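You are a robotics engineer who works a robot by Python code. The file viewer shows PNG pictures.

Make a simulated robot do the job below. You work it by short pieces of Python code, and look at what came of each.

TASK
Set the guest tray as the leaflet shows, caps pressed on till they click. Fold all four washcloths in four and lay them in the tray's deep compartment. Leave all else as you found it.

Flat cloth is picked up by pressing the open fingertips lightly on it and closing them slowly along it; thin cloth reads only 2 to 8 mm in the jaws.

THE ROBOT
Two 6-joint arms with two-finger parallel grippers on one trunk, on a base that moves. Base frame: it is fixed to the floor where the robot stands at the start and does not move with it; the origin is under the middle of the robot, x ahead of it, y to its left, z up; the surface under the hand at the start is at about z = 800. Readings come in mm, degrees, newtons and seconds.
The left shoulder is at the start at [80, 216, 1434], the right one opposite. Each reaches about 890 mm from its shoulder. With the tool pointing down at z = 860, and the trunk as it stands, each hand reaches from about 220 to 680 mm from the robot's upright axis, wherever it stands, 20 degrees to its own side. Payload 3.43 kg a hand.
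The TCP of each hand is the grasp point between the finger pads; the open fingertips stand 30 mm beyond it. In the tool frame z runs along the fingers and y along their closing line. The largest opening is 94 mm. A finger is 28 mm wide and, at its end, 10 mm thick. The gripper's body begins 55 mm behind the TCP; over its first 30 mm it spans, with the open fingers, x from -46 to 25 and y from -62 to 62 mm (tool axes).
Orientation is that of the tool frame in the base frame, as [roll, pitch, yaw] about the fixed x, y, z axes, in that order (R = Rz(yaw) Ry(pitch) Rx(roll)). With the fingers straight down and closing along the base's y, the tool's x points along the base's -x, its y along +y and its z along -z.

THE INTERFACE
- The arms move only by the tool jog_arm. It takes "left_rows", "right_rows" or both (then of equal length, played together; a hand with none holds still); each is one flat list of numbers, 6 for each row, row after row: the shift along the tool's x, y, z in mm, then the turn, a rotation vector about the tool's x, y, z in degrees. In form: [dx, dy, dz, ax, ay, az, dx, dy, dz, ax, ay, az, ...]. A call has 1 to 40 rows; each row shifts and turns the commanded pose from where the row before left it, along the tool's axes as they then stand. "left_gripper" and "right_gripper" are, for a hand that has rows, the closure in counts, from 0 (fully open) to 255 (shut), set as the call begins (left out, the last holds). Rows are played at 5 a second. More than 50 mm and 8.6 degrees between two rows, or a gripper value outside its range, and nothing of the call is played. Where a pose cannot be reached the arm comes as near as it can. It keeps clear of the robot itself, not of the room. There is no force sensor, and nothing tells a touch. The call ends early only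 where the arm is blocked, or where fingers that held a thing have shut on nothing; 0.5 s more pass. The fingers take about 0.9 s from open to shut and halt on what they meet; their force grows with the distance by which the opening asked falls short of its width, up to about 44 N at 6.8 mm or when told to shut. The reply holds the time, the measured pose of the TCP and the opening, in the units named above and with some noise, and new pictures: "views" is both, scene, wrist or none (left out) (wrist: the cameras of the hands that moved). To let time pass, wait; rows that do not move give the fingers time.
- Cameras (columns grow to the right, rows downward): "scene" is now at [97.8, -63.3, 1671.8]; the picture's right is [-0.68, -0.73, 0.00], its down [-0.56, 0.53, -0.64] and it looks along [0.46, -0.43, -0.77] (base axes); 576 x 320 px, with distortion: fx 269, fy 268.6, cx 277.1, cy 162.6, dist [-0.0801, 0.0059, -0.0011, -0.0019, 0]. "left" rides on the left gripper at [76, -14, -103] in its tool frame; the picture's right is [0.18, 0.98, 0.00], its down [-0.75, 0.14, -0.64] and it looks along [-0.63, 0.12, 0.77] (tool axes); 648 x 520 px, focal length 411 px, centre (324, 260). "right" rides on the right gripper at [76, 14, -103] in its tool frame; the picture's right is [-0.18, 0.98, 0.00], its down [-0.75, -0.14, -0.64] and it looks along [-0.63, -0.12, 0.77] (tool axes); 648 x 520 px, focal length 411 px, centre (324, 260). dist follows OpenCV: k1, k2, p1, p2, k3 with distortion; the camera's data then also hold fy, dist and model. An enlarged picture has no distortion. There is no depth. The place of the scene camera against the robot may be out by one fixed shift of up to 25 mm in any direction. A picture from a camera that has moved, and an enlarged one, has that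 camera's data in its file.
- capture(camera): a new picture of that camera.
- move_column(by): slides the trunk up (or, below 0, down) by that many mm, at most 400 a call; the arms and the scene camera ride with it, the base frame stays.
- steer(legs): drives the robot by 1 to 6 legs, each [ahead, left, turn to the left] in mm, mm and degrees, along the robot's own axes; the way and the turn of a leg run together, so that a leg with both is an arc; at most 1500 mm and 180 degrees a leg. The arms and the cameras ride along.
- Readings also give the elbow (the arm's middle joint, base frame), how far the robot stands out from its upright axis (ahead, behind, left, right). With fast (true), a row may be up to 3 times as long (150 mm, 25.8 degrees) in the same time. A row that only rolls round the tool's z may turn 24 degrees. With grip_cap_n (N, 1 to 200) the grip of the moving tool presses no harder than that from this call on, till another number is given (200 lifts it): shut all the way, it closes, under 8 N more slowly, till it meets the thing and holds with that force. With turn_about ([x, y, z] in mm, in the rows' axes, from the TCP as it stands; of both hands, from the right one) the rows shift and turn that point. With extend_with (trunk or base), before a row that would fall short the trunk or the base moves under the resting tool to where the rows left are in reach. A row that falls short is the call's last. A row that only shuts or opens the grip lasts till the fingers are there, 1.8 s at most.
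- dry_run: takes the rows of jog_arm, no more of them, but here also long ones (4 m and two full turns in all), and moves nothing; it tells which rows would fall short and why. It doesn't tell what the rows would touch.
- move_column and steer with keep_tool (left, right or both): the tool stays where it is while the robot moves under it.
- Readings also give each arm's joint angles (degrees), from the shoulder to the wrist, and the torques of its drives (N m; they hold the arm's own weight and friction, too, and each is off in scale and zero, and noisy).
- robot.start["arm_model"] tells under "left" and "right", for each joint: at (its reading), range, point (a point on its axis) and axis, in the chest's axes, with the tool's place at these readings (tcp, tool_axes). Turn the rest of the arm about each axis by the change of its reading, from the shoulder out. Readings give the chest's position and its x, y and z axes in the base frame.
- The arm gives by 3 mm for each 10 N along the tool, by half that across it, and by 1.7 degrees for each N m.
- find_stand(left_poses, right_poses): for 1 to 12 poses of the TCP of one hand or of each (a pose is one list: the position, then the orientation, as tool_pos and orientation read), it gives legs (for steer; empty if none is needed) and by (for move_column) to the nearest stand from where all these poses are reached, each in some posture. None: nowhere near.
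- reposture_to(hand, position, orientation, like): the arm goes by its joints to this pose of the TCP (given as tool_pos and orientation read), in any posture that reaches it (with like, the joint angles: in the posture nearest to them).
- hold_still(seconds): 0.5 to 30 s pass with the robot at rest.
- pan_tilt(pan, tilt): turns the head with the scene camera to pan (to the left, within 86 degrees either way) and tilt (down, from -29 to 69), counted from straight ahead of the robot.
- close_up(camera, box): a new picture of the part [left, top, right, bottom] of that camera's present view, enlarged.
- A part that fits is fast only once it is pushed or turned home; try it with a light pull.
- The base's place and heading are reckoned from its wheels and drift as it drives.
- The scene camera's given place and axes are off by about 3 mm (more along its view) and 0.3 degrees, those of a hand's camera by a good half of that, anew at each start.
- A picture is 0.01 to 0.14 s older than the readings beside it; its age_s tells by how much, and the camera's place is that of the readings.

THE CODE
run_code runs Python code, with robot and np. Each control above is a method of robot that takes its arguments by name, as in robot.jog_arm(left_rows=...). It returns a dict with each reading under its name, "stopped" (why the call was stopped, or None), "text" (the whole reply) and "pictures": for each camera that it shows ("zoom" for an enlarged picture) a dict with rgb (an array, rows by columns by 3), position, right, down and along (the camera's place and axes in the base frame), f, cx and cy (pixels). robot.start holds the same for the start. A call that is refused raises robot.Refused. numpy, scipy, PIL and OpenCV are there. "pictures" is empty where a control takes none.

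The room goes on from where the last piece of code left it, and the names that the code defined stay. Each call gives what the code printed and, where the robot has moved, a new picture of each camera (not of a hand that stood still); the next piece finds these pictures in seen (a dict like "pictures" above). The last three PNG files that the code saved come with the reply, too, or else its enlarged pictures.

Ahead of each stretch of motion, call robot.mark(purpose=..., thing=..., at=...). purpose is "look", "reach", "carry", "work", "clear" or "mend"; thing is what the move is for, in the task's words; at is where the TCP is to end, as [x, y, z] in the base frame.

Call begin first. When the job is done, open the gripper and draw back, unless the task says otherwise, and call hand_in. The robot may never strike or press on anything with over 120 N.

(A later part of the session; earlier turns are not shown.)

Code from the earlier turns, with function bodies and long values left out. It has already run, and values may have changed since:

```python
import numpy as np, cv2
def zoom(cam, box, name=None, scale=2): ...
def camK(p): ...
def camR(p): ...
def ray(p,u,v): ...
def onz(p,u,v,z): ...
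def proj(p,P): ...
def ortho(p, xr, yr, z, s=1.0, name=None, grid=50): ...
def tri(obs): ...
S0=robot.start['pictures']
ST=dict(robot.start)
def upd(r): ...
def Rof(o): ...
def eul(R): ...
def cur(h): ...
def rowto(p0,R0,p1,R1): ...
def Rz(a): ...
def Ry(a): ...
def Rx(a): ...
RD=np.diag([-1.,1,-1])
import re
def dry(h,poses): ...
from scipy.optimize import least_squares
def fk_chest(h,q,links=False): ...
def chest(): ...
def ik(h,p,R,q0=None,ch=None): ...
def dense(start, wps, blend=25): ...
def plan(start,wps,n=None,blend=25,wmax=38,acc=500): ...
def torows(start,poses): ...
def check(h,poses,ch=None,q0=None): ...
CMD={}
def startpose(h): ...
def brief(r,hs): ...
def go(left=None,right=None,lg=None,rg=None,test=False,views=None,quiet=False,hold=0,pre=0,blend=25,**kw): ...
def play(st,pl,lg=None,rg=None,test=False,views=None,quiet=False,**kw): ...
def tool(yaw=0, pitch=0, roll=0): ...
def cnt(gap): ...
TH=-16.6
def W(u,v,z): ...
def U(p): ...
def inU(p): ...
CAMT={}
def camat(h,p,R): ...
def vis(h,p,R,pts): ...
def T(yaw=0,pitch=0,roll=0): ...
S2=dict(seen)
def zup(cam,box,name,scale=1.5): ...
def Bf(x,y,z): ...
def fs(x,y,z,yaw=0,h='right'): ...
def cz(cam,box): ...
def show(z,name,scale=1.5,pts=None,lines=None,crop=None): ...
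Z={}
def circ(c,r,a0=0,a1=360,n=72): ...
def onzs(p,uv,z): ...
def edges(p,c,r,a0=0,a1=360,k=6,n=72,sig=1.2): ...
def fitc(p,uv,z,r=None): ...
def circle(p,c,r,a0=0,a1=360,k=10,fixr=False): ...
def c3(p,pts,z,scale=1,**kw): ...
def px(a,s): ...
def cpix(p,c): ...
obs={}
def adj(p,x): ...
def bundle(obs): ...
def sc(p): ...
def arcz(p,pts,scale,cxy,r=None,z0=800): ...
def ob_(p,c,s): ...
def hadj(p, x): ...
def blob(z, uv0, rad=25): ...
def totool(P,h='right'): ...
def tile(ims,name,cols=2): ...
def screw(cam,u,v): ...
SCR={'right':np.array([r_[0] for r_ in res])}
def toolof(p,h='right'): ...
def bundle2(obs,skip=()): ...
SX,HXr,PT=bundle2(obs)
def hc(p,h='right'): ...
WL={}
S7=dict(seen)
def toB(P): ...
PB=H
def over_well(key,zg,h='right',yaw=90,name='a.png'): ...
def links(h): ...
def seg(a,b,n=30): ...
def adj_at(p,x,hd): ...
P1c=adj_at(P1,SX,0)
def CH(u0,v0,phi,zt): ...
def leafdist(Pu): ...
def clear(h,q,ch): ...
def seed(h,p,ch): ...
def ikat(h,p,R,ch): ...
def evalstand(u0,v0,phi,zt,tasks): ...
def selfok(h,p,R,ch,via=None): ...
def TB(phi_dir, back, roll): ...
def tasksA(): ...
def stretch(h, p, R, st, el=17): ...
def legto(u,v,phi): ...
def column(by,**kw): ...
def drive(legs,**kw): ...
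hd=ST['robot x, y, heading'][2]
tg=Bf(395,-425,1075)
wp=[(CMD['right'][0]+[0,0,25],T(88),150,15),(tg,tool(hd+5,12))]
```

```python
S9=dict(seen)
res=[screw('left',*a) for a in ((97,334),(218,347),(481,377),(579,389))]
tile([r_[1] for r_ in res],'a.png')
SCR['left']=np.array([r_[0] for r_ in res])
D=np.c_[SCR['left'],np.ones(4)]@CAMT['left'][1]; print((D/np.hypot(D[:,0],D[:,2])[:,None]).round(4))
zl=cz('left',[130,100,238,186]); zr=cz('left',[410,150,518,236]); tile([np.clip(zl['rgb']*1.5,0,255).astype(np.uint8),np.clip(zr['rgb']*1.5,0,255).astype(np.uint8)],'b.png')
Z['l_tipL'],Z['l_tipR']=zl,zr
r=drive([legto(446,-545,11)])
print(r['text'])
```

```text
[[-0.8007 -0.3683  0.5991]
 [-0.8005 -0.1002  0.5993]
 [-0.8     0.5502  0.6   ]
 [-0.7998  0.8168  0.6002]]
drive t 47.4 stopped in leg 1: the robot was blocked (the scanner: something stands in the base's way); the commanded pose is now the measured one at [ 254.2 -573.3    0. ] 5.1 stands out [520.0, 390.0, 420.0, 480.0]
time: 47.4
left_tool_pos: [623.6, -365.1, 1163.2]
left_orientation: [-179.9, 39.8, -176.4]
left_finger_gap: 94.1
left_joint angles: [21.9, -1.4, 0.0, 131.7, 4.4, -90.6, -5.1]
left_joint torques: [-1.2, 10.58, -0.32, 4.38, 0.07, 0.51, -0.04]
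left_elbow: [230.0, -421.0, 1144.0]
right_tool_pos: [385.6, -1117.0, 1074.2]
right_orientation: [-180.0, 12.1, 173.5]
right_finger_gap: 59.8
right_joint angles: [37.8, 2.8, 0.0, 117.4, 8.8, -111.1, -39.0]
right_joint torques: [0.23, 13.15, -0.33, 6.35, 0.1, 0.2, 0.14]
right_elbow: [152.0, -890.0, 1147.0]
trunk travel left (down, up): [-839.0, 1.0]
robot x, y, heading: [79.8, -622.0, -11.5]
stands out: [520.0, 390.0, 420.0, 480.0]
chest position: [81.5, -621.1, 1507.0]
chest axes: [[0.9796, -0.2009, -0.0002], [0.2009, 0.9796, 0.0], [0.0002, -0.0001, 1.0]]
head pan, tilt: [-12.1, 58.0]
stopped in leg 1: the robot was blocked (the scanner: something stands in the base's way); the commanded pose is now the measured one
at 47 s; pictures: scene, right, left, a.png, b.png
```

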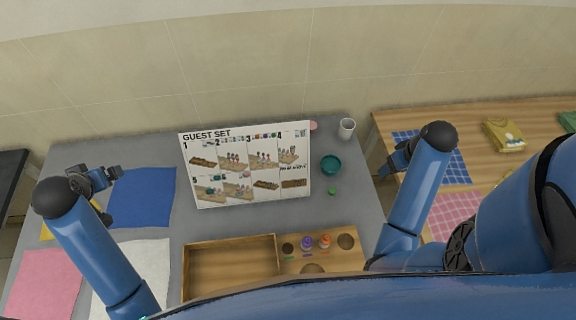

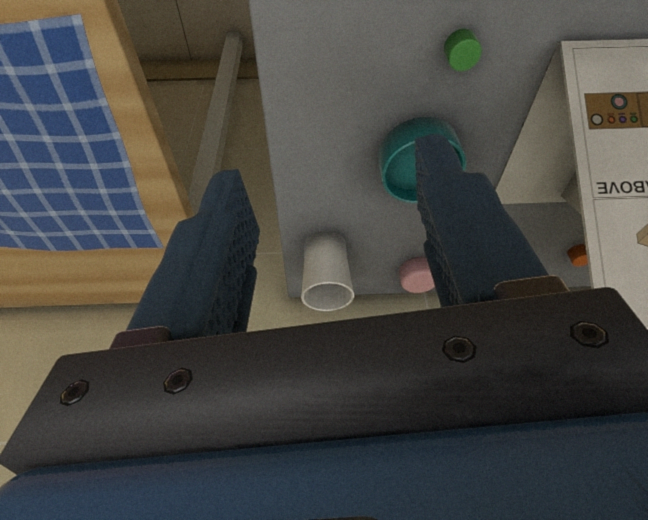

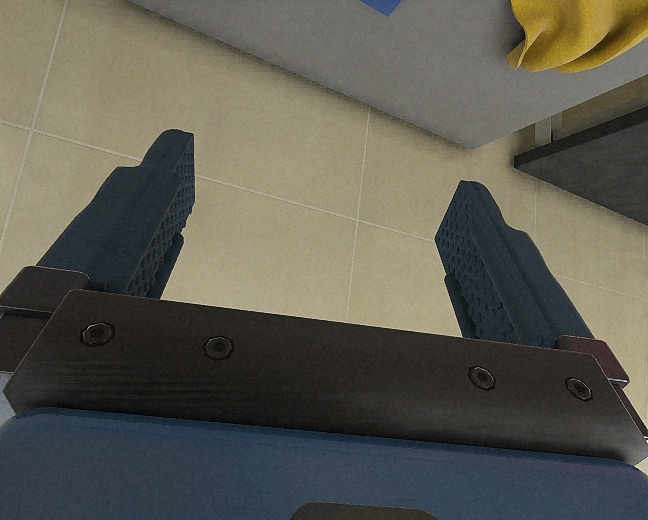

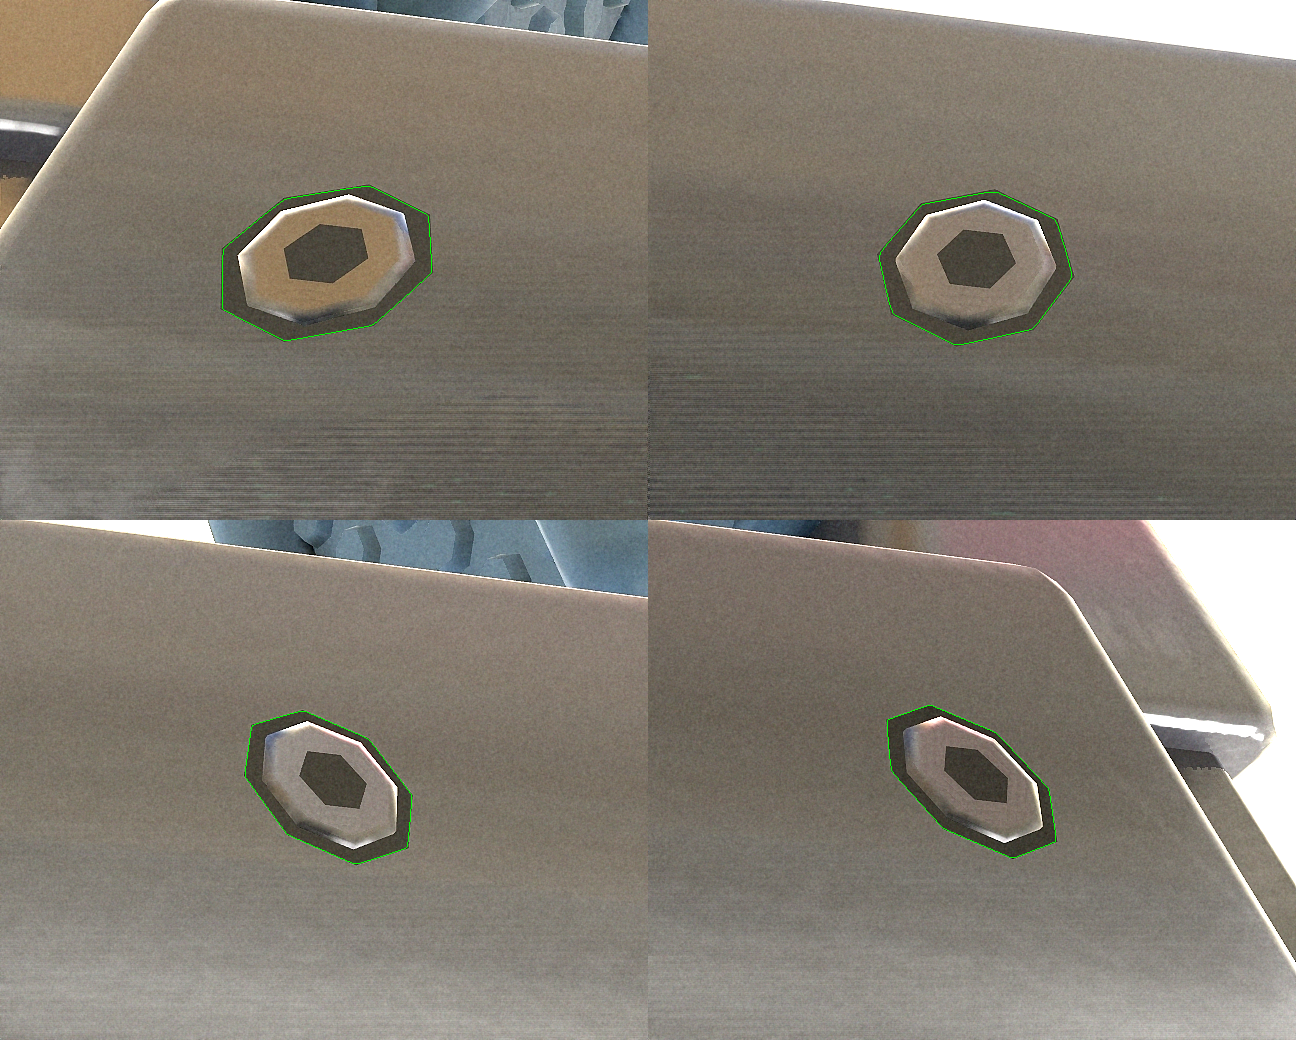

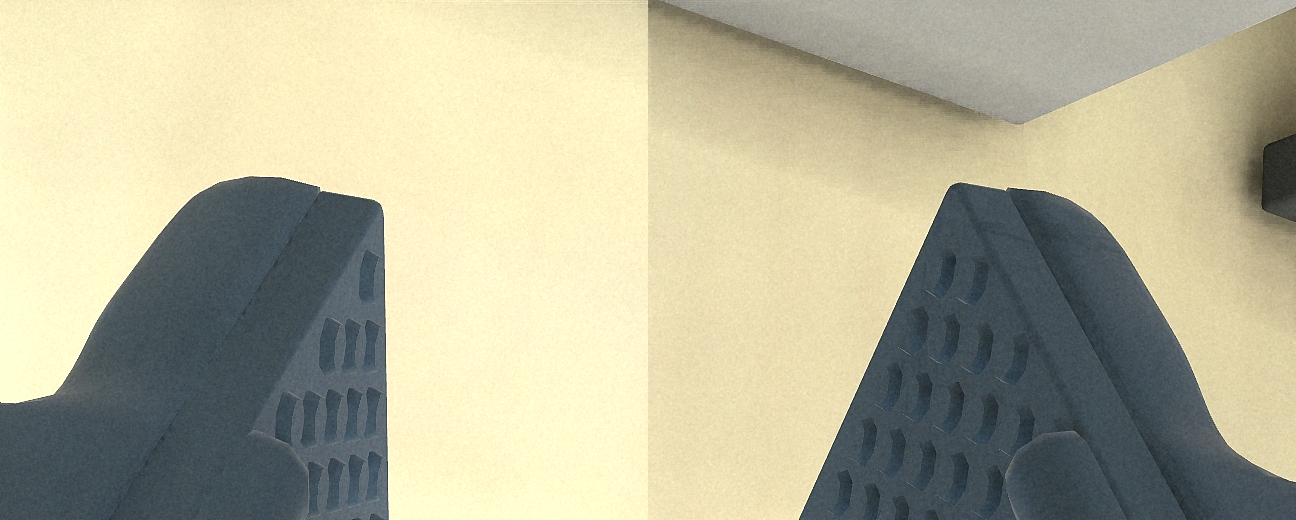

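```python
S10=dict(seen)
hd=ST['robot x, y, heading'][2]
for z_ in (720,800,900,1000,1100):
    out=[]
    for x in (200,150,100,50,0,-50):
        Q=tool(hd+90,55)
        t=dry('right',[(Bf(300,-300,z_+60),tool(hd+45,40)),(Bf(x,-200,z_),Q),(Bf(x,50,z_),Q)])
        m=re.search(r'row (\d)[0-9, ]* \(row \d: ([^;]*); short by ([0-9.]+)',t)
        out.append(f"x{x}:"+('ok' if not m else f"r{m.group(1)} {m.group(2)[-12:]} {m.group(3)}"))
    print(z_,' | '.join(out))
ortho(inU(P1c),[200,800],[-1250,450],0,0.7,'a.png',100)
ortho(inU(adj_at(S0['scene'],SX,0)),[200,800],[-1250,450],0,0.7,'b.png',100)
```

```text
720 x200:r1 robot's body 157.0 | x150:r1 robot's body 157.0 | x100:r1 robot's body 157.0 | x50:r1 robot's body 157.0 | x0:r1 robot's body 157.0 | x-50:r1 robot's body 157.0
800 x200:r1 robot's body 130.0 | x150:r1 robot's body 130.0 | x100:r1 robot's body 130.0 | x50:r1 robot's body 130.0 | x0:r1 robot's body 130.0 | x-50:r1 robot's body 130.0
900 x200:r1 robot's body 91.0 | x150:r1 robot's body 91.0 | x100:r1 robot's body 91.0 | x50:r1 robot's body 91.0 | x0:r1 robot's body 91.0 | x-50:r1 robot's body 91.0
1000 x200:r1 robot's body 61.0 | x150:r1 robot's body 61.0 | x100:r1 robot's body 61.0 | x50:r1 robot's body 61.0 | x0:r1 robot's body 61.0 | x-50:r1 robot's body 61.0
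1100 x200:r1 he shoulder) 99.0 | x150:r1 he shoulder) 99.0 | x100:r1 he shoulder) 99.0 | x50:r1 he shoulder) 99.0 | x0:r1 he shoulder) 99.0 | x-50:r1 he shoulder) 99.0
at 47 s; pictures: scene, a.png, b.png
```

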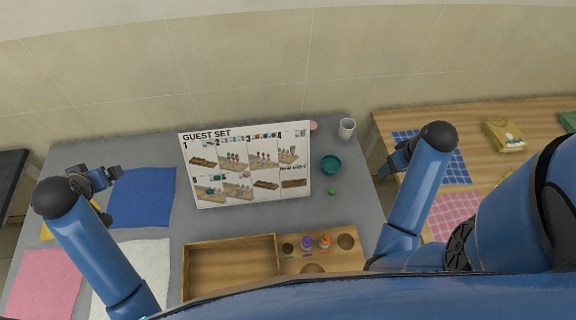

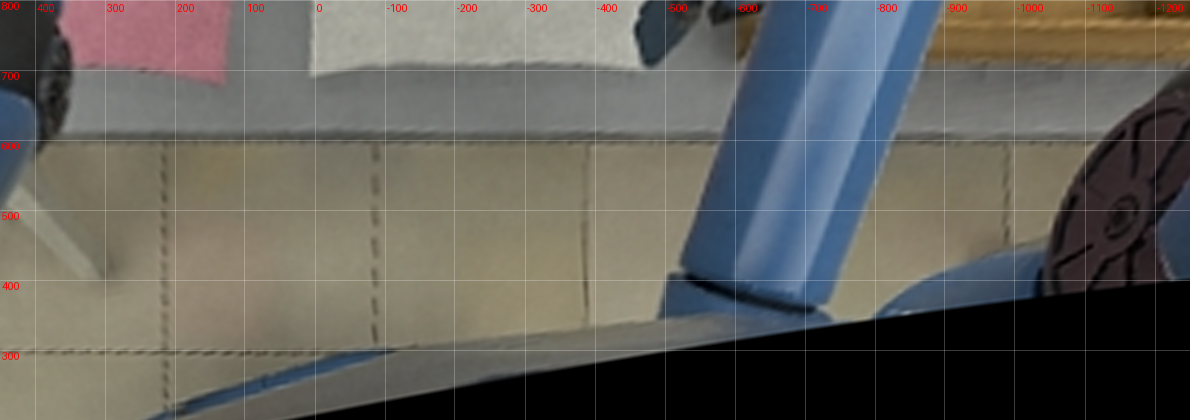

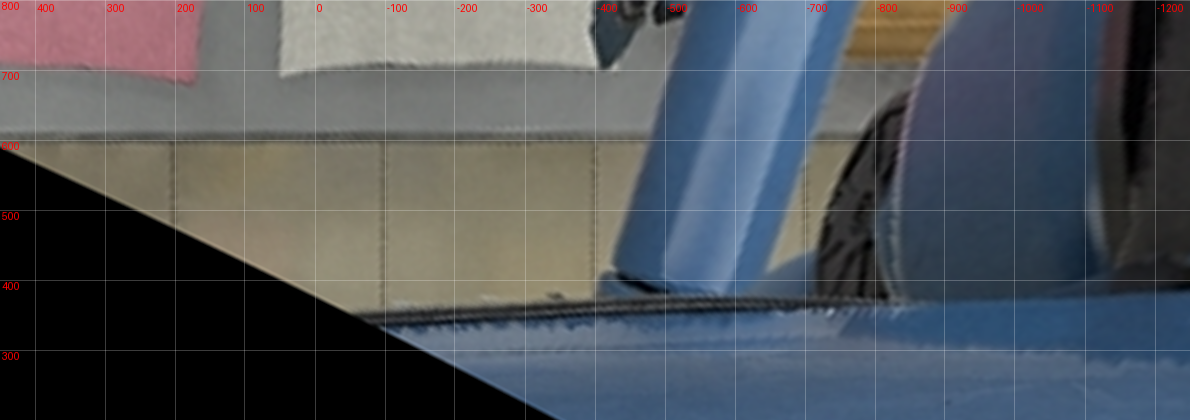

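```python
def rep(t):
    m=re.search(r'row (\d+)[0-9, ]* \(row \d+: ([^;]*); short by ([0-9.]+)',t)
    return 'ok' if not m else f"r{m.group(1)} {m.group(2)[-14:]} {m.group(3)}"
for zw in (880,950,1050):
    out=[]
    for yaw in (70,90,105,120,135,150):
        wr=Bf(250,-216,zw); ps=[]
        for y_,pt in ((0,0),(45,20),(yaw,20),(yaw,45),(yaw,75)):
            Q=tool(hd+y_,pt); ps.append((wr+205*Q[:,2],Q))
        out.append(f"{toB(ps[-1][0]).round()} {rep(dry('right',ps))}")
    print(zw,' | '.join(out))
```

```text
880 [318. -30. 827.] ok | [250. -18. 827.] ok | [199. -25. 827.] ok | [151. -45. 827.] ok | [110. -76. 827.] r5 e robot's body 88.0 | [  79. -117.  827.] r5 e robot's body 70.0
950 [318. -30. 897.] ok | [250. -18. 897.] ok | [199. -25. 897.] ok | [151. -45. 897.] ok | [110. -76. 897.] r5 e robot's body 88.0 | [  79. -117.  897.] r5 e robot's body 70.0
1050 [318. -30. 997.] ok | [250. -18. 997.] ok | [199. -25. 997.] ok | [151. -45. 997.] ok | [110. -76. 997.] r5 e robot's body 88.0 | [  79. -117.  997.] r5  the shoulder) 103.0
at 47 s; pictures: scene
```

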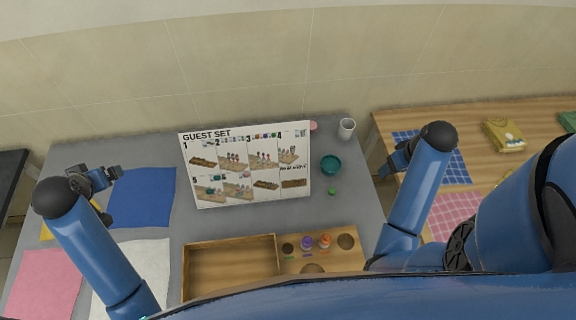

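```python
for zw in (880,1000,1100):
    out=[]
    for xw in (220,190,160,130,100,50,0):
        ps=[]
        for x_,y_,pt in ((250,0,0),(250,90,20),(250,90,75),(xw,90,75)):
            Q=tool(hd+y_,pt); ps.append((Bf(x_,-216,zw)+205*Q[:,2],Q))
        out.append(f"{toB(ps[-1][0]).round()} {rep(dry('right',ps))}")
    print(zw,' | '.join(out))
```

```text
880 [220. -18. 827.] ok | [190. -18. 827.] ok | [160. -18. 827.] ok | [130. -18. 827.] r4 e robot's body 14.0 | [100. -18. 827.] r4 e robot's body 44.0 | [ 50. -18. 827.] r4 e robot's body 94.0 | [  0. -18. 827.] r4 e robot's body 144.0
1000 [220. -18. 947.] ok | [190. -18. 947.] ok | [160. -18. 947.] ok | [130. -18. 947.] r4 e robot's body 14.0 | [100. -18. 947.] r4 e robot's body 44.0 | [ 50. -18. 947.] r4 e robot's body 94.0 | [  0. -18. 947.] r4 e robot's body 144.0
1100 [ 220.  -18. 1047.] ok | [ 190.  -18. 1047.] ok | [ 160.  -18. 1047.] ok | [ 130.  -18. 1047.] r4 e robot's body 14.0 | [ 100.  -18. 1047.] r4 e robot's body 44.0 | [  50.  -18. 1047.] r4 e robot's body 94.0 | [   0.  -18. 1047.] r4 e robot's body 144.0
at 47 s; pictures: scene
```

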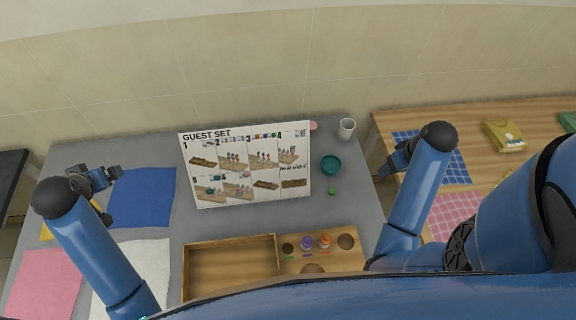

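```python
def probe(xw,yw,yaw,pt=75,zw=900,L=260):
    Q=tool(hd+yaw,pt); ps=[]
    for x_,y_,a,b in ((250,-300,0,0),(250,-400,yaw,20),(xw,yw,yaw,pt)):
        Q=tool(hd+a,b); ps.append((Bf(x_,y_,zw)+205*Q[:,2],Q))
    d=Rz(hd+yaw)@[1,0,0]; end=ps[-1][0]+L*d; ps.append((end,Q))
    t=dry('right',ps); m=re.search(r'row (\d+)[0-9, ]* \(row \d+: ([^;]*); short by ([0-9.]+)',t)
    if not m: return 'ok to',toB(end).round()
    if m.group(1)!='4': return rep(t)
    P_=end-float(m.group(3))*d; q,e=ikat('right',P_,Q,chest())
    return m.group(2)[-12:],'tcp',toB(P_).round().tolist(),'q',q.round().tolist()
for xw in (150,120,90,60,30,0,-50,-100):
    print(xw,probe(xw,-450,90))
```

```text
150 r3  the shoulder) 19.0
120 r3  the shoulder) 27.0
90 r3  the shoulder) 38.0
60 r3  the shoulder) 72.0
30 r3  the shoulder) 108.0
0 r3  the shoulder) 139.0
-50 r3  the shoulder) 189.0
-100 r3  the shoulder) 238.0
at 47 s; pictures: scene
```

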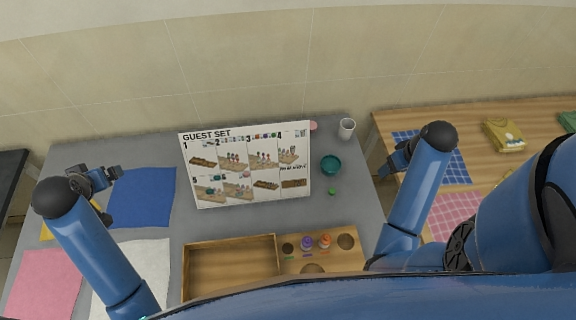

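```python
def probe2(ang,z_=720,yaw=None):
    yaw=ang+180 if yaw is None else yaw
    d=np.array([np.cos(np.radians(ang)),np.sin(np.radians(ang)),0]); ps=[(Bf(330,-250,z_),tool(hd,0)),(Bf(330,-200,z_),tool(hd+yaw/2,0)),(Bf(*(d*300+[0,0,z_])),tool(hd+yaw,0)),(Bf(0,0,z_),tool(hd+yaw,0))]
    t=dry('right',ps); m=re.search(r'row (\d+)[0-9, ]* \(row \d+: ([^;]*); short by ([0-9.]+)',t)
    if not m: return 'ok'
    if m.group(1)!='4': return rep(t)
    P_=d*float(m.group(3))+[0,0,z_]; q,e=ikat('right',Bf(*P_),tool(hd+yaw,0),chest())
    return m.group(2)[-12:],float(m.group(3)),P_.round().tolist(),'q',q.round().tolist()
for ang in (10,0,-10,-20,-30,-40,-50):
    print(ang,probe2(ang),'|',probe2(ang,yaw=ang+90))
for ang in (-90,-100,-110,-120):
    d=np.array([np.cos(np.radians(ang)),np.sin(np.radians(ang)),0])
    ps=[(Bf(330,-300,720),tool(hd,0)),(Bf(100,-420,720),tool(hd-80,0))]
    print(ang,rep(dry('right',ps)))
```

```text
10 ("robot's body", 253.0, [249.0, 44.0, 720.0], 'q', [-57.0, 7.0, 0.0, 44.0, 0.0, -51.0, -133.0]) | ("robot's body", 254.0, [250.0, 44.0, 720.0], 'q', [-57.0, 8.0, 0.0, 44.0, 0.0, -51.0, -43.0])
0 ("robot's body", 194.0, [194.0, 0.0, 720.0], 'q', [-62.0, -4.0, 0.0, 58.0, 0.0, -54.0, -118.0]) | ("robot's body", 194.0, [194.0, 0.0, 720.0], 'q', [-62.0, -4.0, 0.0, 58.0, 0.0, -54.0, -28.0])
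-10 ("robot's body", 181.0, [178.0, -31.0, 720.0], 'q', [-62.0, -10.0, 0.0, 63.0, 0.0, -53.0, -108.0]) | ("robot's body", 180.0, [177.0, -31.0, 720.0], 'q', [-62.0, -10.0, 0.0, 63.0, 0.0, -53.0, -18.0])
-20 ("robot's body", 174.0, [164.0, -60.0, 720.0], 'q', [-62.0, -14.0, 0.0, 67.0, 0.0, -53.0, -98.0]) | ("robot's body", 174.0, [164.0, -60.0, 720.0], 'q', [-62.0, -14.0, 0.0, 67.0, 0.0, -53.0, -8.0])
-30 ("robot's body", 172.0, [149.0, -86.0, 720.0], 'q', [-62.0, -19.0, 0.0, 70.0, 0.0, -51.0, -88.0]) | ("robot's body", 174.0, [151.0, -87.0, 720.0], 'q', [-61.0, -19.0, 0.0, 70.0, 0.0, -51.0, 1.0])
-40 ("robot's body", 184.0, [141.0, -118.0, 720.0], 'q', [-58.0, -23.0, 0.0, 72.0, 0.0, -50.0, -82.0]) | ("robot's body", 191.0, [146.0, -123.0, 720.0], 'q', [-55.0, -23.0, 0.0, 72.0, 0.0, -50.0, 4.0])
-50 ("robot's body", 192.0, [123.0, -147.0, 720.0], 'q', [-58.0, -27.0, 0.0, 74.0, 0.0, -48.0, -72.0]) | ("robot's body", 194.0, [125.0, -149.0, 720.0], 'q', [-56.0, -27.0, 0.0, 74.0, 0.0, -47.0, 16.0])
-90 ok
-100 ok
-110 ok
-120 ok
at 47 s; pictures: scene
```

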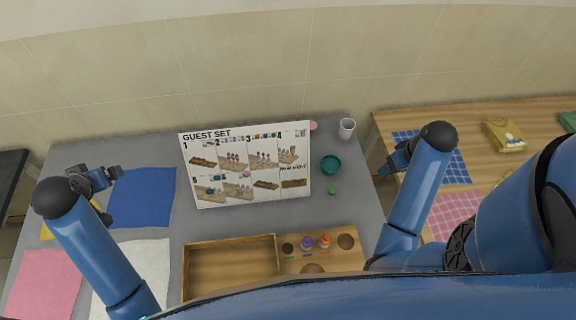

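```python
A=CAMT['left'][1]
D=np.c_[(np.array([[193.6,133.8],[461.0,180.7]])-[324,260])/411.2,np.ones(2)]@A; D/=np.hypot(D[:,0],D[:,2])[:,None]
dist=95.5/(D[1,1]-D[0,1]); print(D.round(4),dist,'y',-D[:,1].mean()*dist,'cam from tip',np.array([15.7-.59,27.2-1.98])-dist*D[:,[0,2]].mean(0))
for st in ((240,-575,-40),(240,-575,-45),(250,-575,-35)):
    print(st,U(CH(*st,0)[0]+CH(*st,0)[1]@[80,216,0]).round())
    for R_,nm in ((T(-90),'side'),(T(0),'front'),(T(0,6),'front6')):
        print('  bot',nm,stretch('left',W(1015,-508,888),R_,st,22))
    ch=CH(*st,1470)
    for nm,p_,R_ in (('gwell',W(559,-638,900),T(-90)),('gwell hi',W(559,-638,990),T(-90))):
        q,e=ikat('left',p_,R_,ch); print('  ',nm,round(e),q.round(),selfok('left',p_,R_,ch))
```

```text
[[-0.4293 -0.2235  0.9032]
 [-0.4302  0.4225  0.9027]] 147.8451211554523 y -14.713504294851345 cam from tip [  78.64579006 -108.27673276]
(240, -575, -40) [ 440. -461.    0.]
  bot side (1455.6, array([ 35.,  48.,   0.,  22.,  -0., -70., -85.]), {'fore': 23, 'elb': 180, 'wr': 67, 'hand': 70, 'wall': 65})
  bot front (1455.6, array([ 35.,  48.,   0.,  22.,  -0., -70.,   5.]), {'fore': 23, 'elb': 180, 'wr': 67, 'hand': 33, 'wall': 80})
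  bot front6 (1486.4, array([ 35.,  44.,   0.,  22.,  -1., -60.,   5.]), {'fore': 18, 'elb': 199, 'wr': 48, 'hand': 26, 'wall': 86})
   gwell 0 [-16. -23.   0. 116.  -0. -94. -34.] ok
   gwell hi 0 [ -16.  -21.    0.  132.   -0. -110.  -34.] ok
(240, -575, -45) [ 449. -479.    0.]
  bot side (1471.5, array([ 42.,  46.,   0.,  22.,  -0., -68., -87.]), {'fore': 25, 'elb': 183, 'wr': 67, 'hand': 70, 'wall': 65})
  bot front (1471.6, array([ 42.,  46.,   0.,  22.,  -0., -68.,   3.]), {'fore': 25, 'elb': 183, 'wr': 67, 'hand': 33, 'wall': 80})
  bot front6 (1500.7, array([ 42.,  43.,   0.,  22.,  -0., -59.,   3.]), {'fore': 20, 'elb': 202, 'wr': 48, 'hand': 26, 'wall': 86})
   gwell 0 [-10. -26.   0. 118.  -0. -92. -35.] ok
   gwell hi 0 [ -10.  -25.    0.  134.   -0. -109.  -35.] ok
(250, -575, -35) [ 439. -444.    0.]
  bot side (1451.9, array([ 29.,  48.,   0.,  22.,  -0., -70., -84.]), {'fore': 22, 'elb': 179, 'wr': 67, 'hand': 70, 'wall': 65})
  bot front (1451.9, array([ 29.,  48.,   0.,  22.,  -0., -70.,   6.]), {'fore': 22, 'elb': 179, 'wr': 67, 'hand': 33, 'wall': 80})
  bot front6 (1483.1, array([ 28.,  45.,   0.,  22.,  -1., -61.,   7.]), {'fore': 18, 'elb': 198, 'wr': 48, 'hand': 26, 'wall': 86})
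   gwell 0 [-23. -20.   0. 115.  -0. -94. -32.] ok
   gwell hi 0 [ -23.  -19.    0.  130.   -0. -111.  -32.] ok
at 47 s; pictures: scene
```

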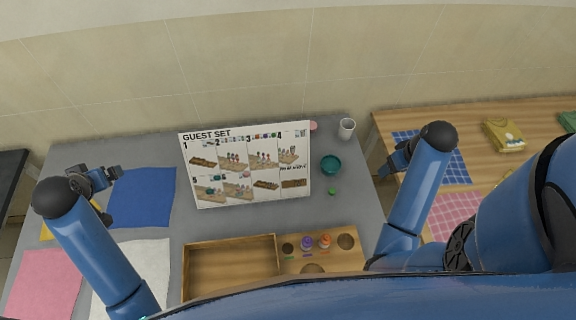

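```python
za_=cz('left',[400,165,530,269]); zb_=cz('right',[180,160,310,264])
zc1=cz('left',[120,115,250,219]); zc2=cz('right',[380,120,510,224])
def br(z,k=2.2): return np.clip(z['rgb']*k,0,255).astype(np.uint8)
tile([br(za_,1.5),br(zb_),br(zc1,1.5),br(zc2)],'a.png')
print([(z['f'],z['cx'],z['cy']) for z in (za_,zb_,zc1,zc2)])
```

```text
[(2049.5, -378.8, 474.3), (2049.5, 717.8, 499.3), (2049.5, 1016.9, 723.6), (2049.5, -279.1, 698.6)]
at 47 s; pictures: a.png
```

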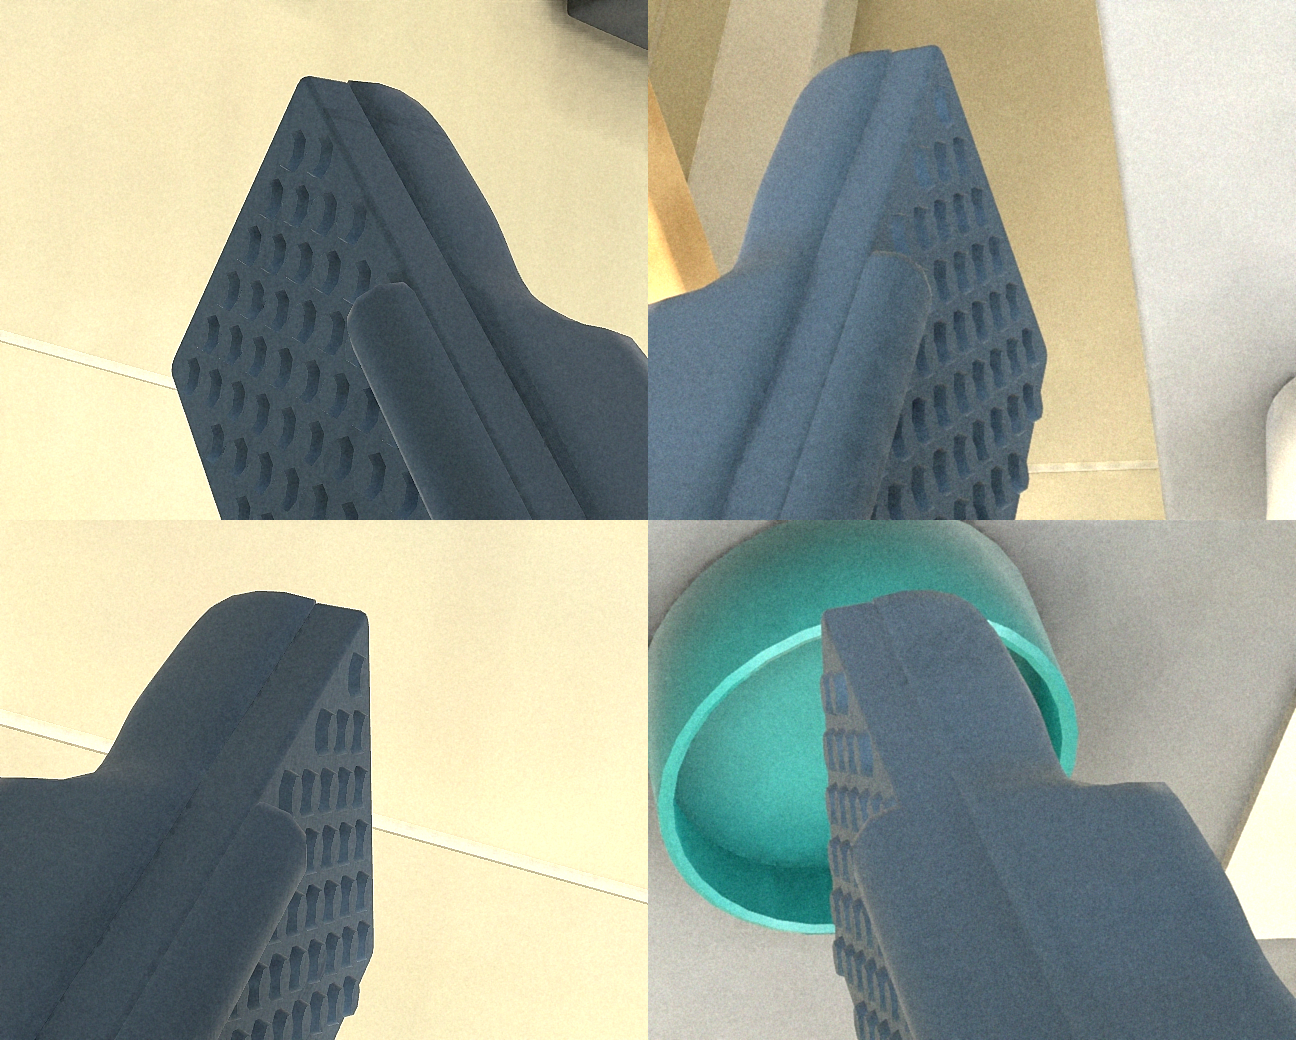

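```python
def dirs(h,z,pts):
    return np.c_[(np.array(pts,float)+.5-[z['cx'],z['cy']])/z['f'],np.ones(len(pts))]@CAMT[h][1]
for h,gap,obsv in (('left',94.1,[(za_,(303,75),1,1),(za_,(171,371),-1,1),(zc1,(367,91),1,-1),(zc1,(373,433),-1,-1)]),('right',59.8,[(zb_,(291,44),1,-1),(zb_,(399,353),-1,-1),(zc2,(174,90),1,1)])):
    def f(x):
        e=[]
        for z,uv,sx,sy in obsv:
            d=dirs(h,z,[uv])[0]; d/=np.linalg.norm(d); X=np.array([sx*x[3],sy*(gap+x[4])/2,30])-x[:3]; e+=list(X-d*(X@d))
        return np.r_[e,(x[4]-1.2)/2]
    s=least_squares(f,[*CAMT[h][0],14,1]); print(h,s.x.round(2),'told',CAMT[h][0].round(2),s.fun.round(2))
```

```text
left [  76.98  -14.67 -103.44   13.72    1.2 ] told [  77.04  -14.19 -102.53] [ 0.05  0.02  0.01  0.08 -0.02  0.06 -0.05 -0.   -0.03 -0.08  0.   -0.05
 -0.  ]
right [  74.6    11.54 -100.16   13.52    1.2 ] told [  77.16   14.04 -103.47] [ 0.   -0.05 -0.01  0.    0.05  0.01 -0.    0.   -0.   -0.  ]
at 47 s; pictures: none, as the robot has not moved
```

```python
TRUE={'left':np.array([77.0,-14.67,-103.6]),'right':np.array([74.65,11.54,-100.35])}
obs['flap']=[(S2['right'],np.array([297.3,174.3]),0)]
def bundle3(obs,sig=.4,skip=()):
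    obs={n:[o for o in v if not any(o[0] is s for s in skip)] for n,v in obs.items()}; obs={n:v for n,v in obs.items() if len(v)>1}
    names=list(obs); X0=[tri([(p,*uv) for p,uv,s in obs[n]])[0] for n in names]
    def f(x):
        e=[]
        for i,n in enumerate(names):
            X=x[12+3*i:15+3*i]
            for p,uv,s in obs[n]:
                q=adj_at(p,x,-15.5) if s else hadj(p,x[6:12])
                e+=list((proj(q,X)-uv)/p['f']*np.linalg.norm(X-q['position'])/(.6 if not s else .4))
        return np.r_[e,x[:3]/25,x[3:6]/.3,(CAMT['right'][1].T@x[6:9]-(TRUE['right']-CAMT['right'][0]))/sig,x[9:12]/.15]
    s=least_squares(f,np.r_[np.zeros(12),np.ravel(X0)])
    print('cost',round(2*s.cost,1),'scene adj',s.x[:6].round(2),'hand',(CAMT['right'][1].T@s.x[6:9]).round(2),s.x[9:12].round(2)); k=0
    for i,n in enumerate(names):
        m=2*len(obs[n]); print(' ',n,U(s.x[12+3*i:15+3*i]).round(1),s.fun[k:k+m].round(1)); k+=m
    return s.x[:6],s.x[6:12],{n:s.x[12+3*i:15+3*i] for i,n in enumerate(names)}
c,r,uv=circle(hc(Z['r6_dw']),WL['d2'],43.4,k=4); o1=(Z['r6_dw'],proj(hc(Z['r6_dw']),c),0)
obs['dwell']=[o1,(Z['s2_w2'],proj(adj_at(Z['s2_w2'],SX,-15.5),WL['d']),1)]
obs['pb']=[(Z['r7_pb'],proj(hc(Z['r7_pb']),PB),0),(Z['s6_pb'],px((648,306),2),1)]
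obs['tfr']=[(S7['right'],np.array([344.,236.]),0),(Z['s2_pc'],px((495,607),2),1)]
a=bundle3(obs,.4); b=bundle3(obs,5)
```

```text
cost 44.7 scene adj [-18.92   5.08  -4.15   0.38  -0.1   -0.12] hand [-2.01 -2.68  2.47] [-0.16 -0.12  0.04]
  hole [ 675. -819.  897.] [ 0.9 -1.5 -0.5 -1.5]
  frame [ 753.7 -744.   810.2] [-0.6 -1.8  0.2  0.1  1.5  1.2]
  traycorner [ 607.2 -883.   832. ] [-1.2  0.5 -1.   0.   0.6  0.1]
  dish [ 862.  -854.9  835.9] [ 0.2 -0.3  0.  -0.3]
  tum [1010.4 -953.4  884.7] [-0.2  0.3 -0.1  0.2]
  twell [ 555.6 -835.5  831.8] [-0.2  0.5 -0.3  0.3 -0.5  0.4  0.8 -0.4]
  gcap [ 752.5 -837.5  819.3] [ 1.5 -1.4  0.6  0.5 -2.7  1.4]
  owell [ 559.5 -758.8  831.3] [-0.5  0.7  0.6  0.4]
  om1 [ 524.7 -774.9  831.7] [-0.3  0.5  0.5  0.2]
  om2 [ 532.5 -743.3  831.7] [-0.3  0.4  0.3  0.2]
  dwell [ 459.3 -703.6  831.4] [ 0.5 -0.6 -0.5 -0.4]
  pb [ 425.5 -962.9  897.7] [-0.2  0.1  0.1  0.1]
  tfr [ 408.  -883.7  831.4] [-0.3  0.1  0.1  0.1]
cost 16.1 scene adj [-22.47   8.08  -6.25  -0.    -0.26  -0.18] hand [-0.99 -2.36 -2.9 ] [ 0.02 -0.01 -0.05]
  hole [ 674.2 -818.9  900.2] [ 0.4 -0.6 -0.2 -0.7]
  frame [ 753.2 -744.4  814.7] [-0.3  0.   0.2  0.1  0.3 -0. ]
  traycorner [ 606.8 -882.7  836. ] [-0.8  0.  -0.7 -0.3  0.5 -0. ]
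  dish [ 862.6 -856.   838.8] [ 0.1 -0.1  0.  -0.1]
  tum [1012.4 -955.6  887.4] [ 0.4 -0.4  0.2 -0.3]
  twell [ 555. -835.  836.] [ 0.   0.6  0.1  0.3 -0.5  1.   0.8 -1. ]
  gcap [ 752.7 -837.9  822.3] [ 0.8  0.2  0.1  0.9 -1.6  0. ]
  owell [ 559.1 -758.3  835.8] [-0.3  0.4  0.3  0.2]
  om1 [ 524.2 -774.3  836.2] [-0.3  0.5  0.5  0.2]
  om2 [ 532.  -742.7  836.3] [-0.  0.  0.  0.]
  dwell [ 459.1 -703.1  836.1] [ 0.5 -0.5 -0.4 -0.3]
  pb [ 425.2 -961.8  900. ] [ 0.2 -0.1 -0.1 -0.1]
  tfr [ 408.  -882.4  835. ] [-0.1  0.   0.   0. ]
at 47 s; pictures: none, as the robot has not moved
```

```python
TRUE={'left':np.array([77.0,-14.67,-106.7]),'right':np.array([74.8,11.54,-103.5])}; ZTIP=26.7
SX,HXr,PT=bundle3(obs,.3)
HX={'right':HXr,'left':np.r_[CAMT['left'][1]@(TRUE['left']-CAMT['left'][0]),0,0,0]}
H_=onz(hc(Z['r4_ob']),*px((464,670),1.5),PT['hole'][2]); print('table by bottle foot',arcz(hc(Z['r4_ob']),[(468,45),(385,68),(560,70),(335,116),(605,116)],1.5,H_))
print('tray foot',[ (zz_,U(onz(hc(Z['r4_tw']),*px((72,55),1.5),zz_)).round(1)) for zz_ in (797,800,803)])
robot.mark(purpose='reach', thing='green bottle', at=[float(x) for x in W(1015,-508,888)])
leg=legto(242,-575,-43); print(leg)
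r=drive([leg])
upd(robot.pan_tilt(pan=28,tilt=58));
```

```text
cost 25.3 scene adj [-20.16   6.73  -4.4    0.25  -0.18  -0.13] hand [-2.12 -2.54 -0.24] [-0.16 -0.09  0.01]
  hole [ 674.6 -818.8  898.6] [ 0.6 -1.1 -0.4 -1.1]
  frame [ 753.4 -744.   812.3] [-0.5 -0.9  0.2  0.2  0.9  0.6]
  traycorner [ 606.9 -882.7  834.1] [-1.   0.2 -0.9 -0.2  0.6 -0. ]
  dish [ 862.2 -855.2  837.3] [ 0.2 -0.2  0.  -0.2]
  tum [1011.3 -954.1  886.1] [ 0.  -0.1  0.  -0. ]
  twell [ 555.3 -835.1  834. ] [-0.   0.4 -0.1  0.1 -0.6  0.5  0.8 -0.7]
  gcap [ 752.5 -837.5  820.8] [ 1.2 -0.6  0.3  0.8 -2.3  0.7]
  owell [ 559.2 -758.4  833.6] [-0.4  0.6  0.5  0.3]
  om1 [ 524.4 -774.5  834. ] [-0.3  0.5  0.5  0.2]
  om2 [ 532.2 -742.8  834. ] [-0.2  0.2  0.2  0.1]
  dwell [ 459.1 -703.2  833.8] [ 0.5 -0.6 -0.5 -0.4]
  pb [ 425.3 -962.2  899.3] [-0.1  0.   0.   0.1]
  tfr [ 407.9 -883.   833.3] [-0.3  0.1  0.1  0.1]
table by bottle foot (array([802. ,  18.4]), array([-0.1, -0.1,  0.2, -0.1,  0.1]))
tray foot [(797, array([ 604.1, -878.8,  797. ])), (800, array([ 605., -880.,  800.])), (803, array([ 606. , -881.1,  803. ]))]
[-11.282011104018208, -5.748186638978543, -48.1]
drive t 52.2 stopped in leg 1: the robot was blocked (the scanner: something stands in the base's way); the commanded pose is now the measured one at [ 249.  -575.9    0. ] -10.3 stands out [520.0, 380.0, 420.0, 480.0]
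at 54 s; pictures: scene, right, left
```

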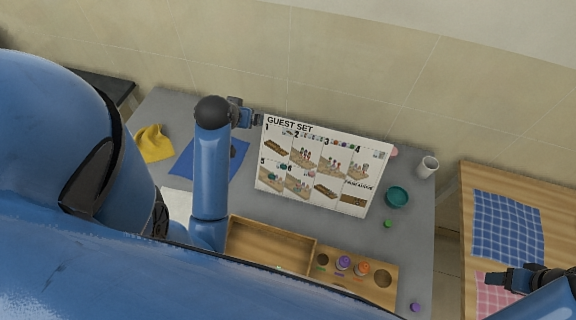

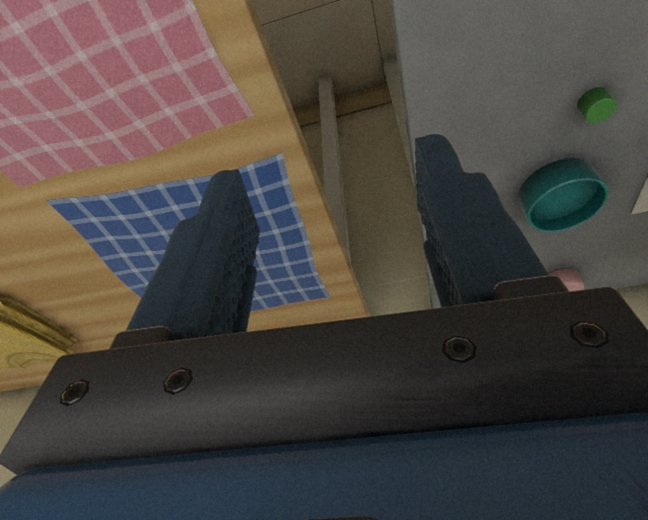

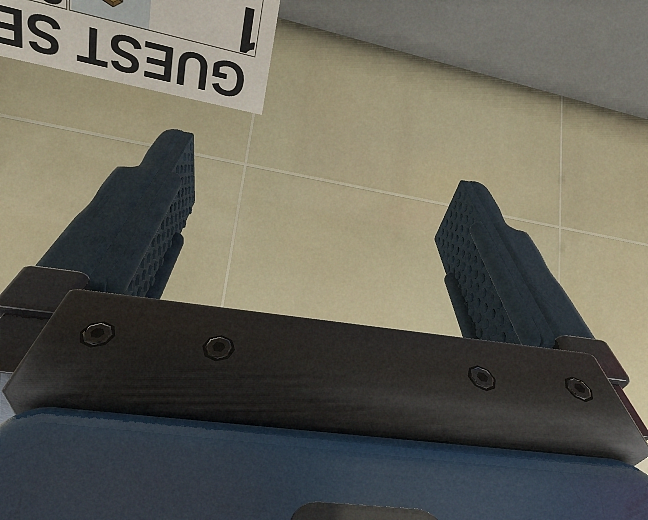

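```python
S11=dict(seen)
hd=ST['robot x, y, heading'][2]
for ang in (-5,-10,-20,-30,-40,-50,-55):
    print(ang,probe2(ang,yaw=ang))
# tilted tool, tips as feeler
for yaw,yw in ((90,-216),(90,-260),(90,-300),(90,-330)):
    ps=[]
    for x_,y_,pt in ((280,0,0),(280,yaw,20),(280,yaw,55),(0,yaw,55)):
        Q=tool(hd+y_,pt); ps.append((Bf(x_,yw,880)+205*Q[:,2],Q))
    print(toB(ps[-1][0]).round(),rep(dry('right',ps)))
```

```text
-5 ("robot's body", 202.0, [201.0, -18.0, 720.0], 'q', [-59.0, -7.0, 0.0, 60.0, 0.0, -54.0, 64.0])
-10 ("robot's body", 202.0, [199.0, -35.0, 720.0], 'q', [-57.0, -9.0, 0.0, 63.0, 0.0, -54.0, 67.0])
-20 ("robot's body", 205.0, [193.0, -70.0, 720.0], 'q', [-52.0, -14.0, 0.0, 67.0, 0.0, -53.0, 72.0])
-30 ("robot's body", 211.0, [183.0, -105.0, 720.0], 'q', [-47.0, -18.0, 0.0, 70.0, 0.0, -52.0, 77.0])
-40 ("robot's body", 223.0, [171.0, -143.0, 720.0], 'q', [-38.0, -23.0, 0.0, 72.0, 0.0, -50.0, 78.0])
-50 ("robot's body", 244.0, [157.0, -187.0, 720.0], 'q', [-19.0, -27.0, 0.0, 74.0, 0.0, -47.0, 69.0])
-55 ("robot's body", 246.0, [141.0, -202.0, 720.0], 'q', [-11.0, -29.0, 0.0, 75.0, 0.0, -46.0, 66.0])
[ -0. -48. 762.] r4 e robot's body 146.0
[ -0. -92. 762.] r4 e robot's body 163.0
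[   0. -132.  762.] r4 e robot's body 174.0
[   0. -162.  762.] r4 e robot's body 150.0
at 54 s; pictures: scene
```

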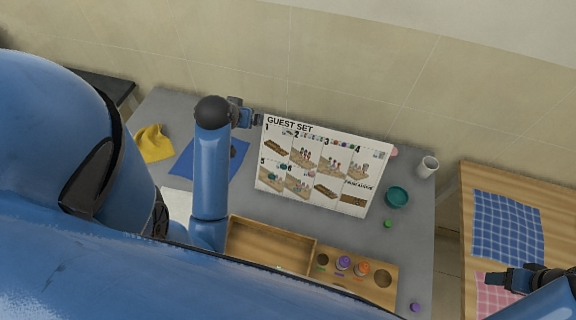

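```python
for xw in (170,140,110,20,-30):
    ps=[(Bf(280,-216,900)+205*tool(hd,0)[:,2],tool(hd,0)),(Bf(280,-216,900)+205*tool(hd+90,0)[:,2],tool(hd+90,0)),(Bf(xw,-216,900)+205*tool(hd+90,0)[:,2],tool(hd+90,0))]
    tl=list(range(3,61,3))
    for t_ in tl: Q=tool(hd+90,t_); ps.append((Bf(xw,-216,900)+205*Q[:,2],Q))
    t=dry('right',ps); m=re.search(r'row (\d+)[0-9, ]* \(row \d+: ([^;]*); short by ([0-9.]+)',t)
    if m and int(m.group(1))>3:
        t_=tl[int(m.group(1))-4]; print(xw,'tilt',t_,m.group(2),m.group(3),'tip y',round(-216+235*np.sin(np.radians(t_))+14),'body y',round(-216+150*np.sin(np.radians(t_))+46*np.cos(np.radians(t_))))
    else: print(xw,rep(t))
```

```text
170 ok
140 tilt 30 the arm would meet the robot's body 11.0 tip y -85 body y -101
110 tilt 30 the arm would meet the robot's body 12.0 tip y -85 body y -101
20 r3 e robot's body 72.0
-30 r3 m this posture 122.0
at 54 s; pictures: scene
```

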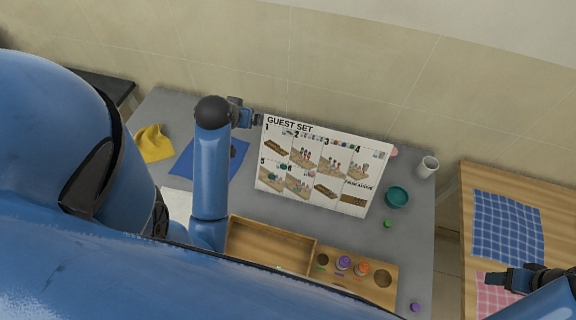

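```python
print(stretch('left',W(1015,-508,888),T(-90),(224,-580,-41),22))
def legs(path):
    bx,by,hd=ST['robot x, y, heading']; out=[]; p=np.array([bx,by,0.])
    for u,v,phi in path:
        d=W(u,v,0)-p; th=TH+phi-hd; a=Rz(-(hd+th/2))@d/np.sinc(np.radians(th/2)/np.pi); out.append([float(a[0]),float(a[1]),float(th)]); p=W(u,v,0); hd+=th
    return out
lg_=legs([(229,-577,-17),(224,-580,-41)]); print(lg_)
robot.mark(purpose='reach', thing='green bottle', at=[float(x) for x in W(1015,-508,888)])
r=drive(lg_)
```

```text
(1433.4, array([ 37.,  50.,   0.,  22.,  -0., -72., -86.]), {'fore': 19, 'elb': 177, 'wr': 67, 'hand': 70, 'wall': 65})
[[-19.17397120020771, -5.8245730407156096, -6.700000000000003], [-2.940117243379745, -5.085001292072699, -24.0]]
drive t 58.6 stopped in leg 2: the robot was blocked (the scanner: something stands in the base's way); the commanded pose is now the measured one at [ 229.3 -574.2    0. ] -29.5 stands out [520.0, 400.0, 420.0, 480.0]
at 59 s; pictures: scene, right, left
```

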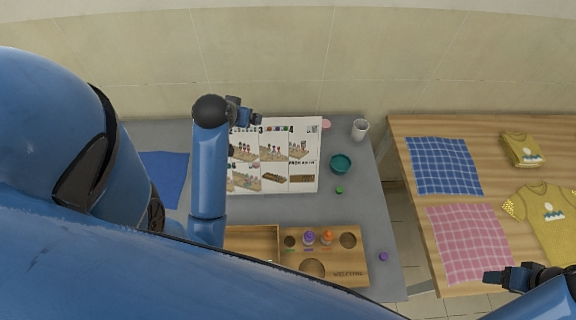

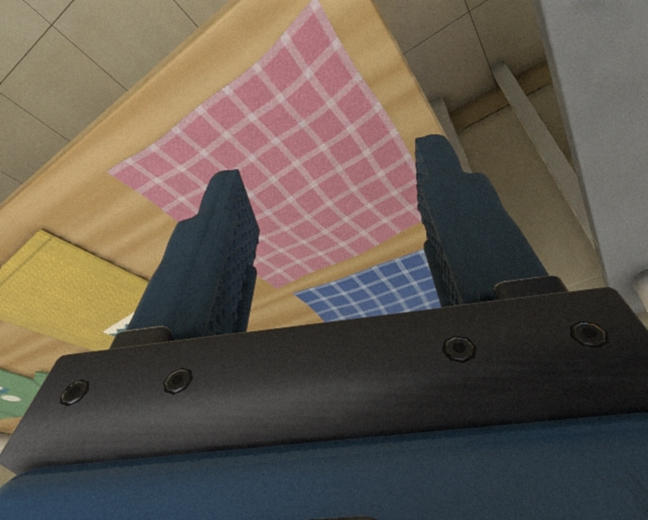

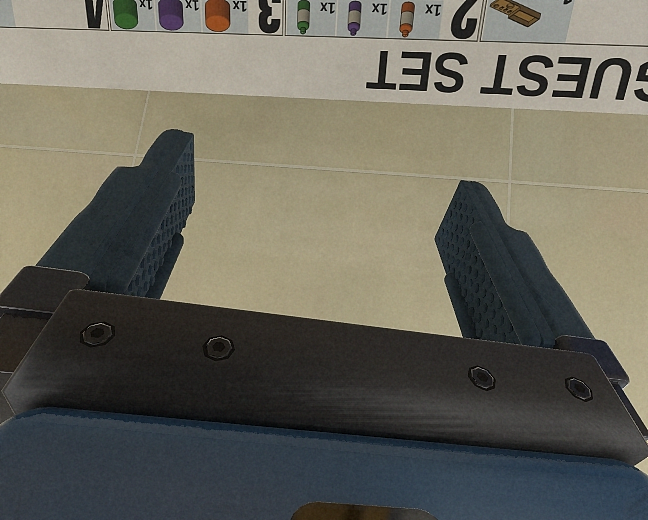

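```python
S12=dict(seen)
def stand():
    bx,by,hd=ST['robot x, y, heading']; u=U([bx,by,0]); return (u[0],u[1],hd-TH)
def stretch(h,p,R,st,el=17):
    lo,hi=1150,1560
    for i in range(14):
        m=(lo+hi)/2; q,e=ikat(h,p,R,CH(*st,m))
        if e>.05 or q[3]<el: hi=m
        else: lo=m
    q,e=ikat(h,p,R,CH(*st,lo)); return round(lo,1),q.round(),clear(h,q,CH(*st,lo))
st=stand(); print(st)
for zz in (888,895,902):
    for R_,nm in ((T(-90),'side'),(TB(0,-5,-90),'lean5'),(TB(0,-10,0),'front10')):
        for el in (18,25):
            print(zz,nm,el,stretch('left',W(1015,-508,zz),R_,st,el))
# top edge seen by the left camera
cl=hc(S12['left'],'left')
for uv in ((5,83),(330,98),(640,114)): print(U(onz(cl,*uv,1067)))
print(U(ST['left_tool_pos']),U(ST['right_tool_pos']))
# side view of my forearm
z=sc(cz('scene',[150,85,290,255])); Lk=links('left'); ax=Lk[5]-Lk[4]; side=np.cross(ax,Lk[5]-z['position']); side/=np.linalg.norm(side)
show(z,'a.png',2,lines=[seg(Lk[4],Lk[5]),seg(Lk[4],Lk[5])+35*side,seg(Lk[4],Lk[5])-35*side])
```

```text
(np.float64(229.3054640456906), np.float64(-574.222199291172), -29.5)
888 side 18 (1389.3, array([ 22.,  56.,   0.,  18.,  -0., -74., -82.]), {'fore': 15, 'elb': 172, 'wr': 67, 'hand': 70, 'wall': 65})
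888 side 25 (1381.7, array([ 22.,  53.,   0.,  25.,  -0., -78., -82.]), {'fore': 8, 'elb': 165, 'wr': 67, 'hand': 70, 'wall': 65})
888 lean5 18 (1422.7, array([ 22.,  53.,   0.,  18.,  -1., -66., -82.]), {'fore': 14, 'elb': 190, 'wr': 51, 'hand': 63, 'wall': 70})
888 lean5 25 (1415.9, array([ 22.,  50.,   0.,  25.,  -1., -70., -82.]), {'fore': 8, 'elb': 184, 'wr': 51, 'hand': 63, 'wall': 70})
888 front10 18 (1450.4, array([ 21.,  50.,   0.,  18.,  -2., -58.,   9.]), {'fore': 9, 'elb': 205, 'wr': 34, 'hand': 23, 'wall': 90})
888 front10 25 (1444.1, array([ 21.,  47.,   0.,  25.,  -2., -62.,   9.]), {'fore': 5, 'elb': 200, 'wr': 34, 'hand': 23, 'wall': 90})
895 side 18 (1396.3, array([ 22.,  56.,   0.,  18.,  -0., -74., -82.]), {'fore': 22, 'elb': 176, 'wr': 67, 'hand': 66, 'wall': 65})
895 side 25 (1388.7, array([ 22.,  53.,   0.,  25.,  -0., -78., -82.]), {'fore': 14, 'elb': 169, 'wr': 67, 'hand': 66, 'wall': 65})
895 lean5 18 (1429.7, array([ 22.,  53.,   0.,  18.,  -1., -66., -82.]), {'fore': 21, 'elb': 194, 'wr': 52, 'hand': 60, 'wall': 70})
895 lean5 25 (1422.9, array([ 22.,  50.,   0.,  25.,  -1., -70., -82.]), {'fore': 15, 'elb': 188, 'wr': 52, 'hand': 60, 'wall': 70})
895 front10 18 (1457.4, array([ 21.,  50.,   0.,  18.,  -2., -58.,   9.]), {'fore': 16, 'elb': 210, 'wr': 35, 'hand': 20, 'wall': 90})
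895 front10 25 (1451.1, array([ 21.,  47.,   0.,  25.,  -2., -62.,   9.]), {'fore': 11, 'elb': 205, 'wr': 35, 'hand': 20, 'wall': 90})
902 side 18 (1403.3, array([ 22.,  56.,   0.,  18.,  -0., -74., -82.]), {'fore': 29, 'elb': 181, 'wr': 67, 'hand': 63, 'wall': 65})
902 side 25 (1395.7, array([ 22.,  53.,   0.,  25.,  -0., -78., -82.]), {'fore': 21, 'elb': 173, 'wr': 67, 'hand': 63, 'wall': 65})
902 lean5 18 (1436.8, array([ 22.,  53.,   0.,  18.,  -1., -66., -82.]), {'fore': 27, 'elb': 199, 'wr': 52, 'hand': 57, 'wall': 70})
902 lean5 25 (1429.9, array([ 22.,  50.,   0.,  25.,  -1., -70., -82.]), {'fore': 22, 'elb': 192, 'wr': 52, 'hand': 57, 'wall': 70})
902 front10 18 (1464.4, array([ 21.,  50.,   0.,  18.,  -2., -58.,   9.]), {'fore': 22, 'elb': 215, 'wr': 37, 'hand': 16, 'wall': 90})
902 front10 25 (1458.1, array([ 21.,  47.,   0.,  25.,  -2., -62.,   9.]), {'fore': 18, 'elb': 209, 'wr': 37, 'hand': 16, 'wall': 90})
[ 899.43886857 -717.81337012 1067.        ]
[ 898.88759057 -516.30892695 1067.        ]
[ 899.93231312 -358.63269667 1067.        ]
[ 823.10669776 -499.15133386 1163.2       ] [  366.36389004 -1142.13535979  1074.2       ]
at 59 s; pictures: a.png
```

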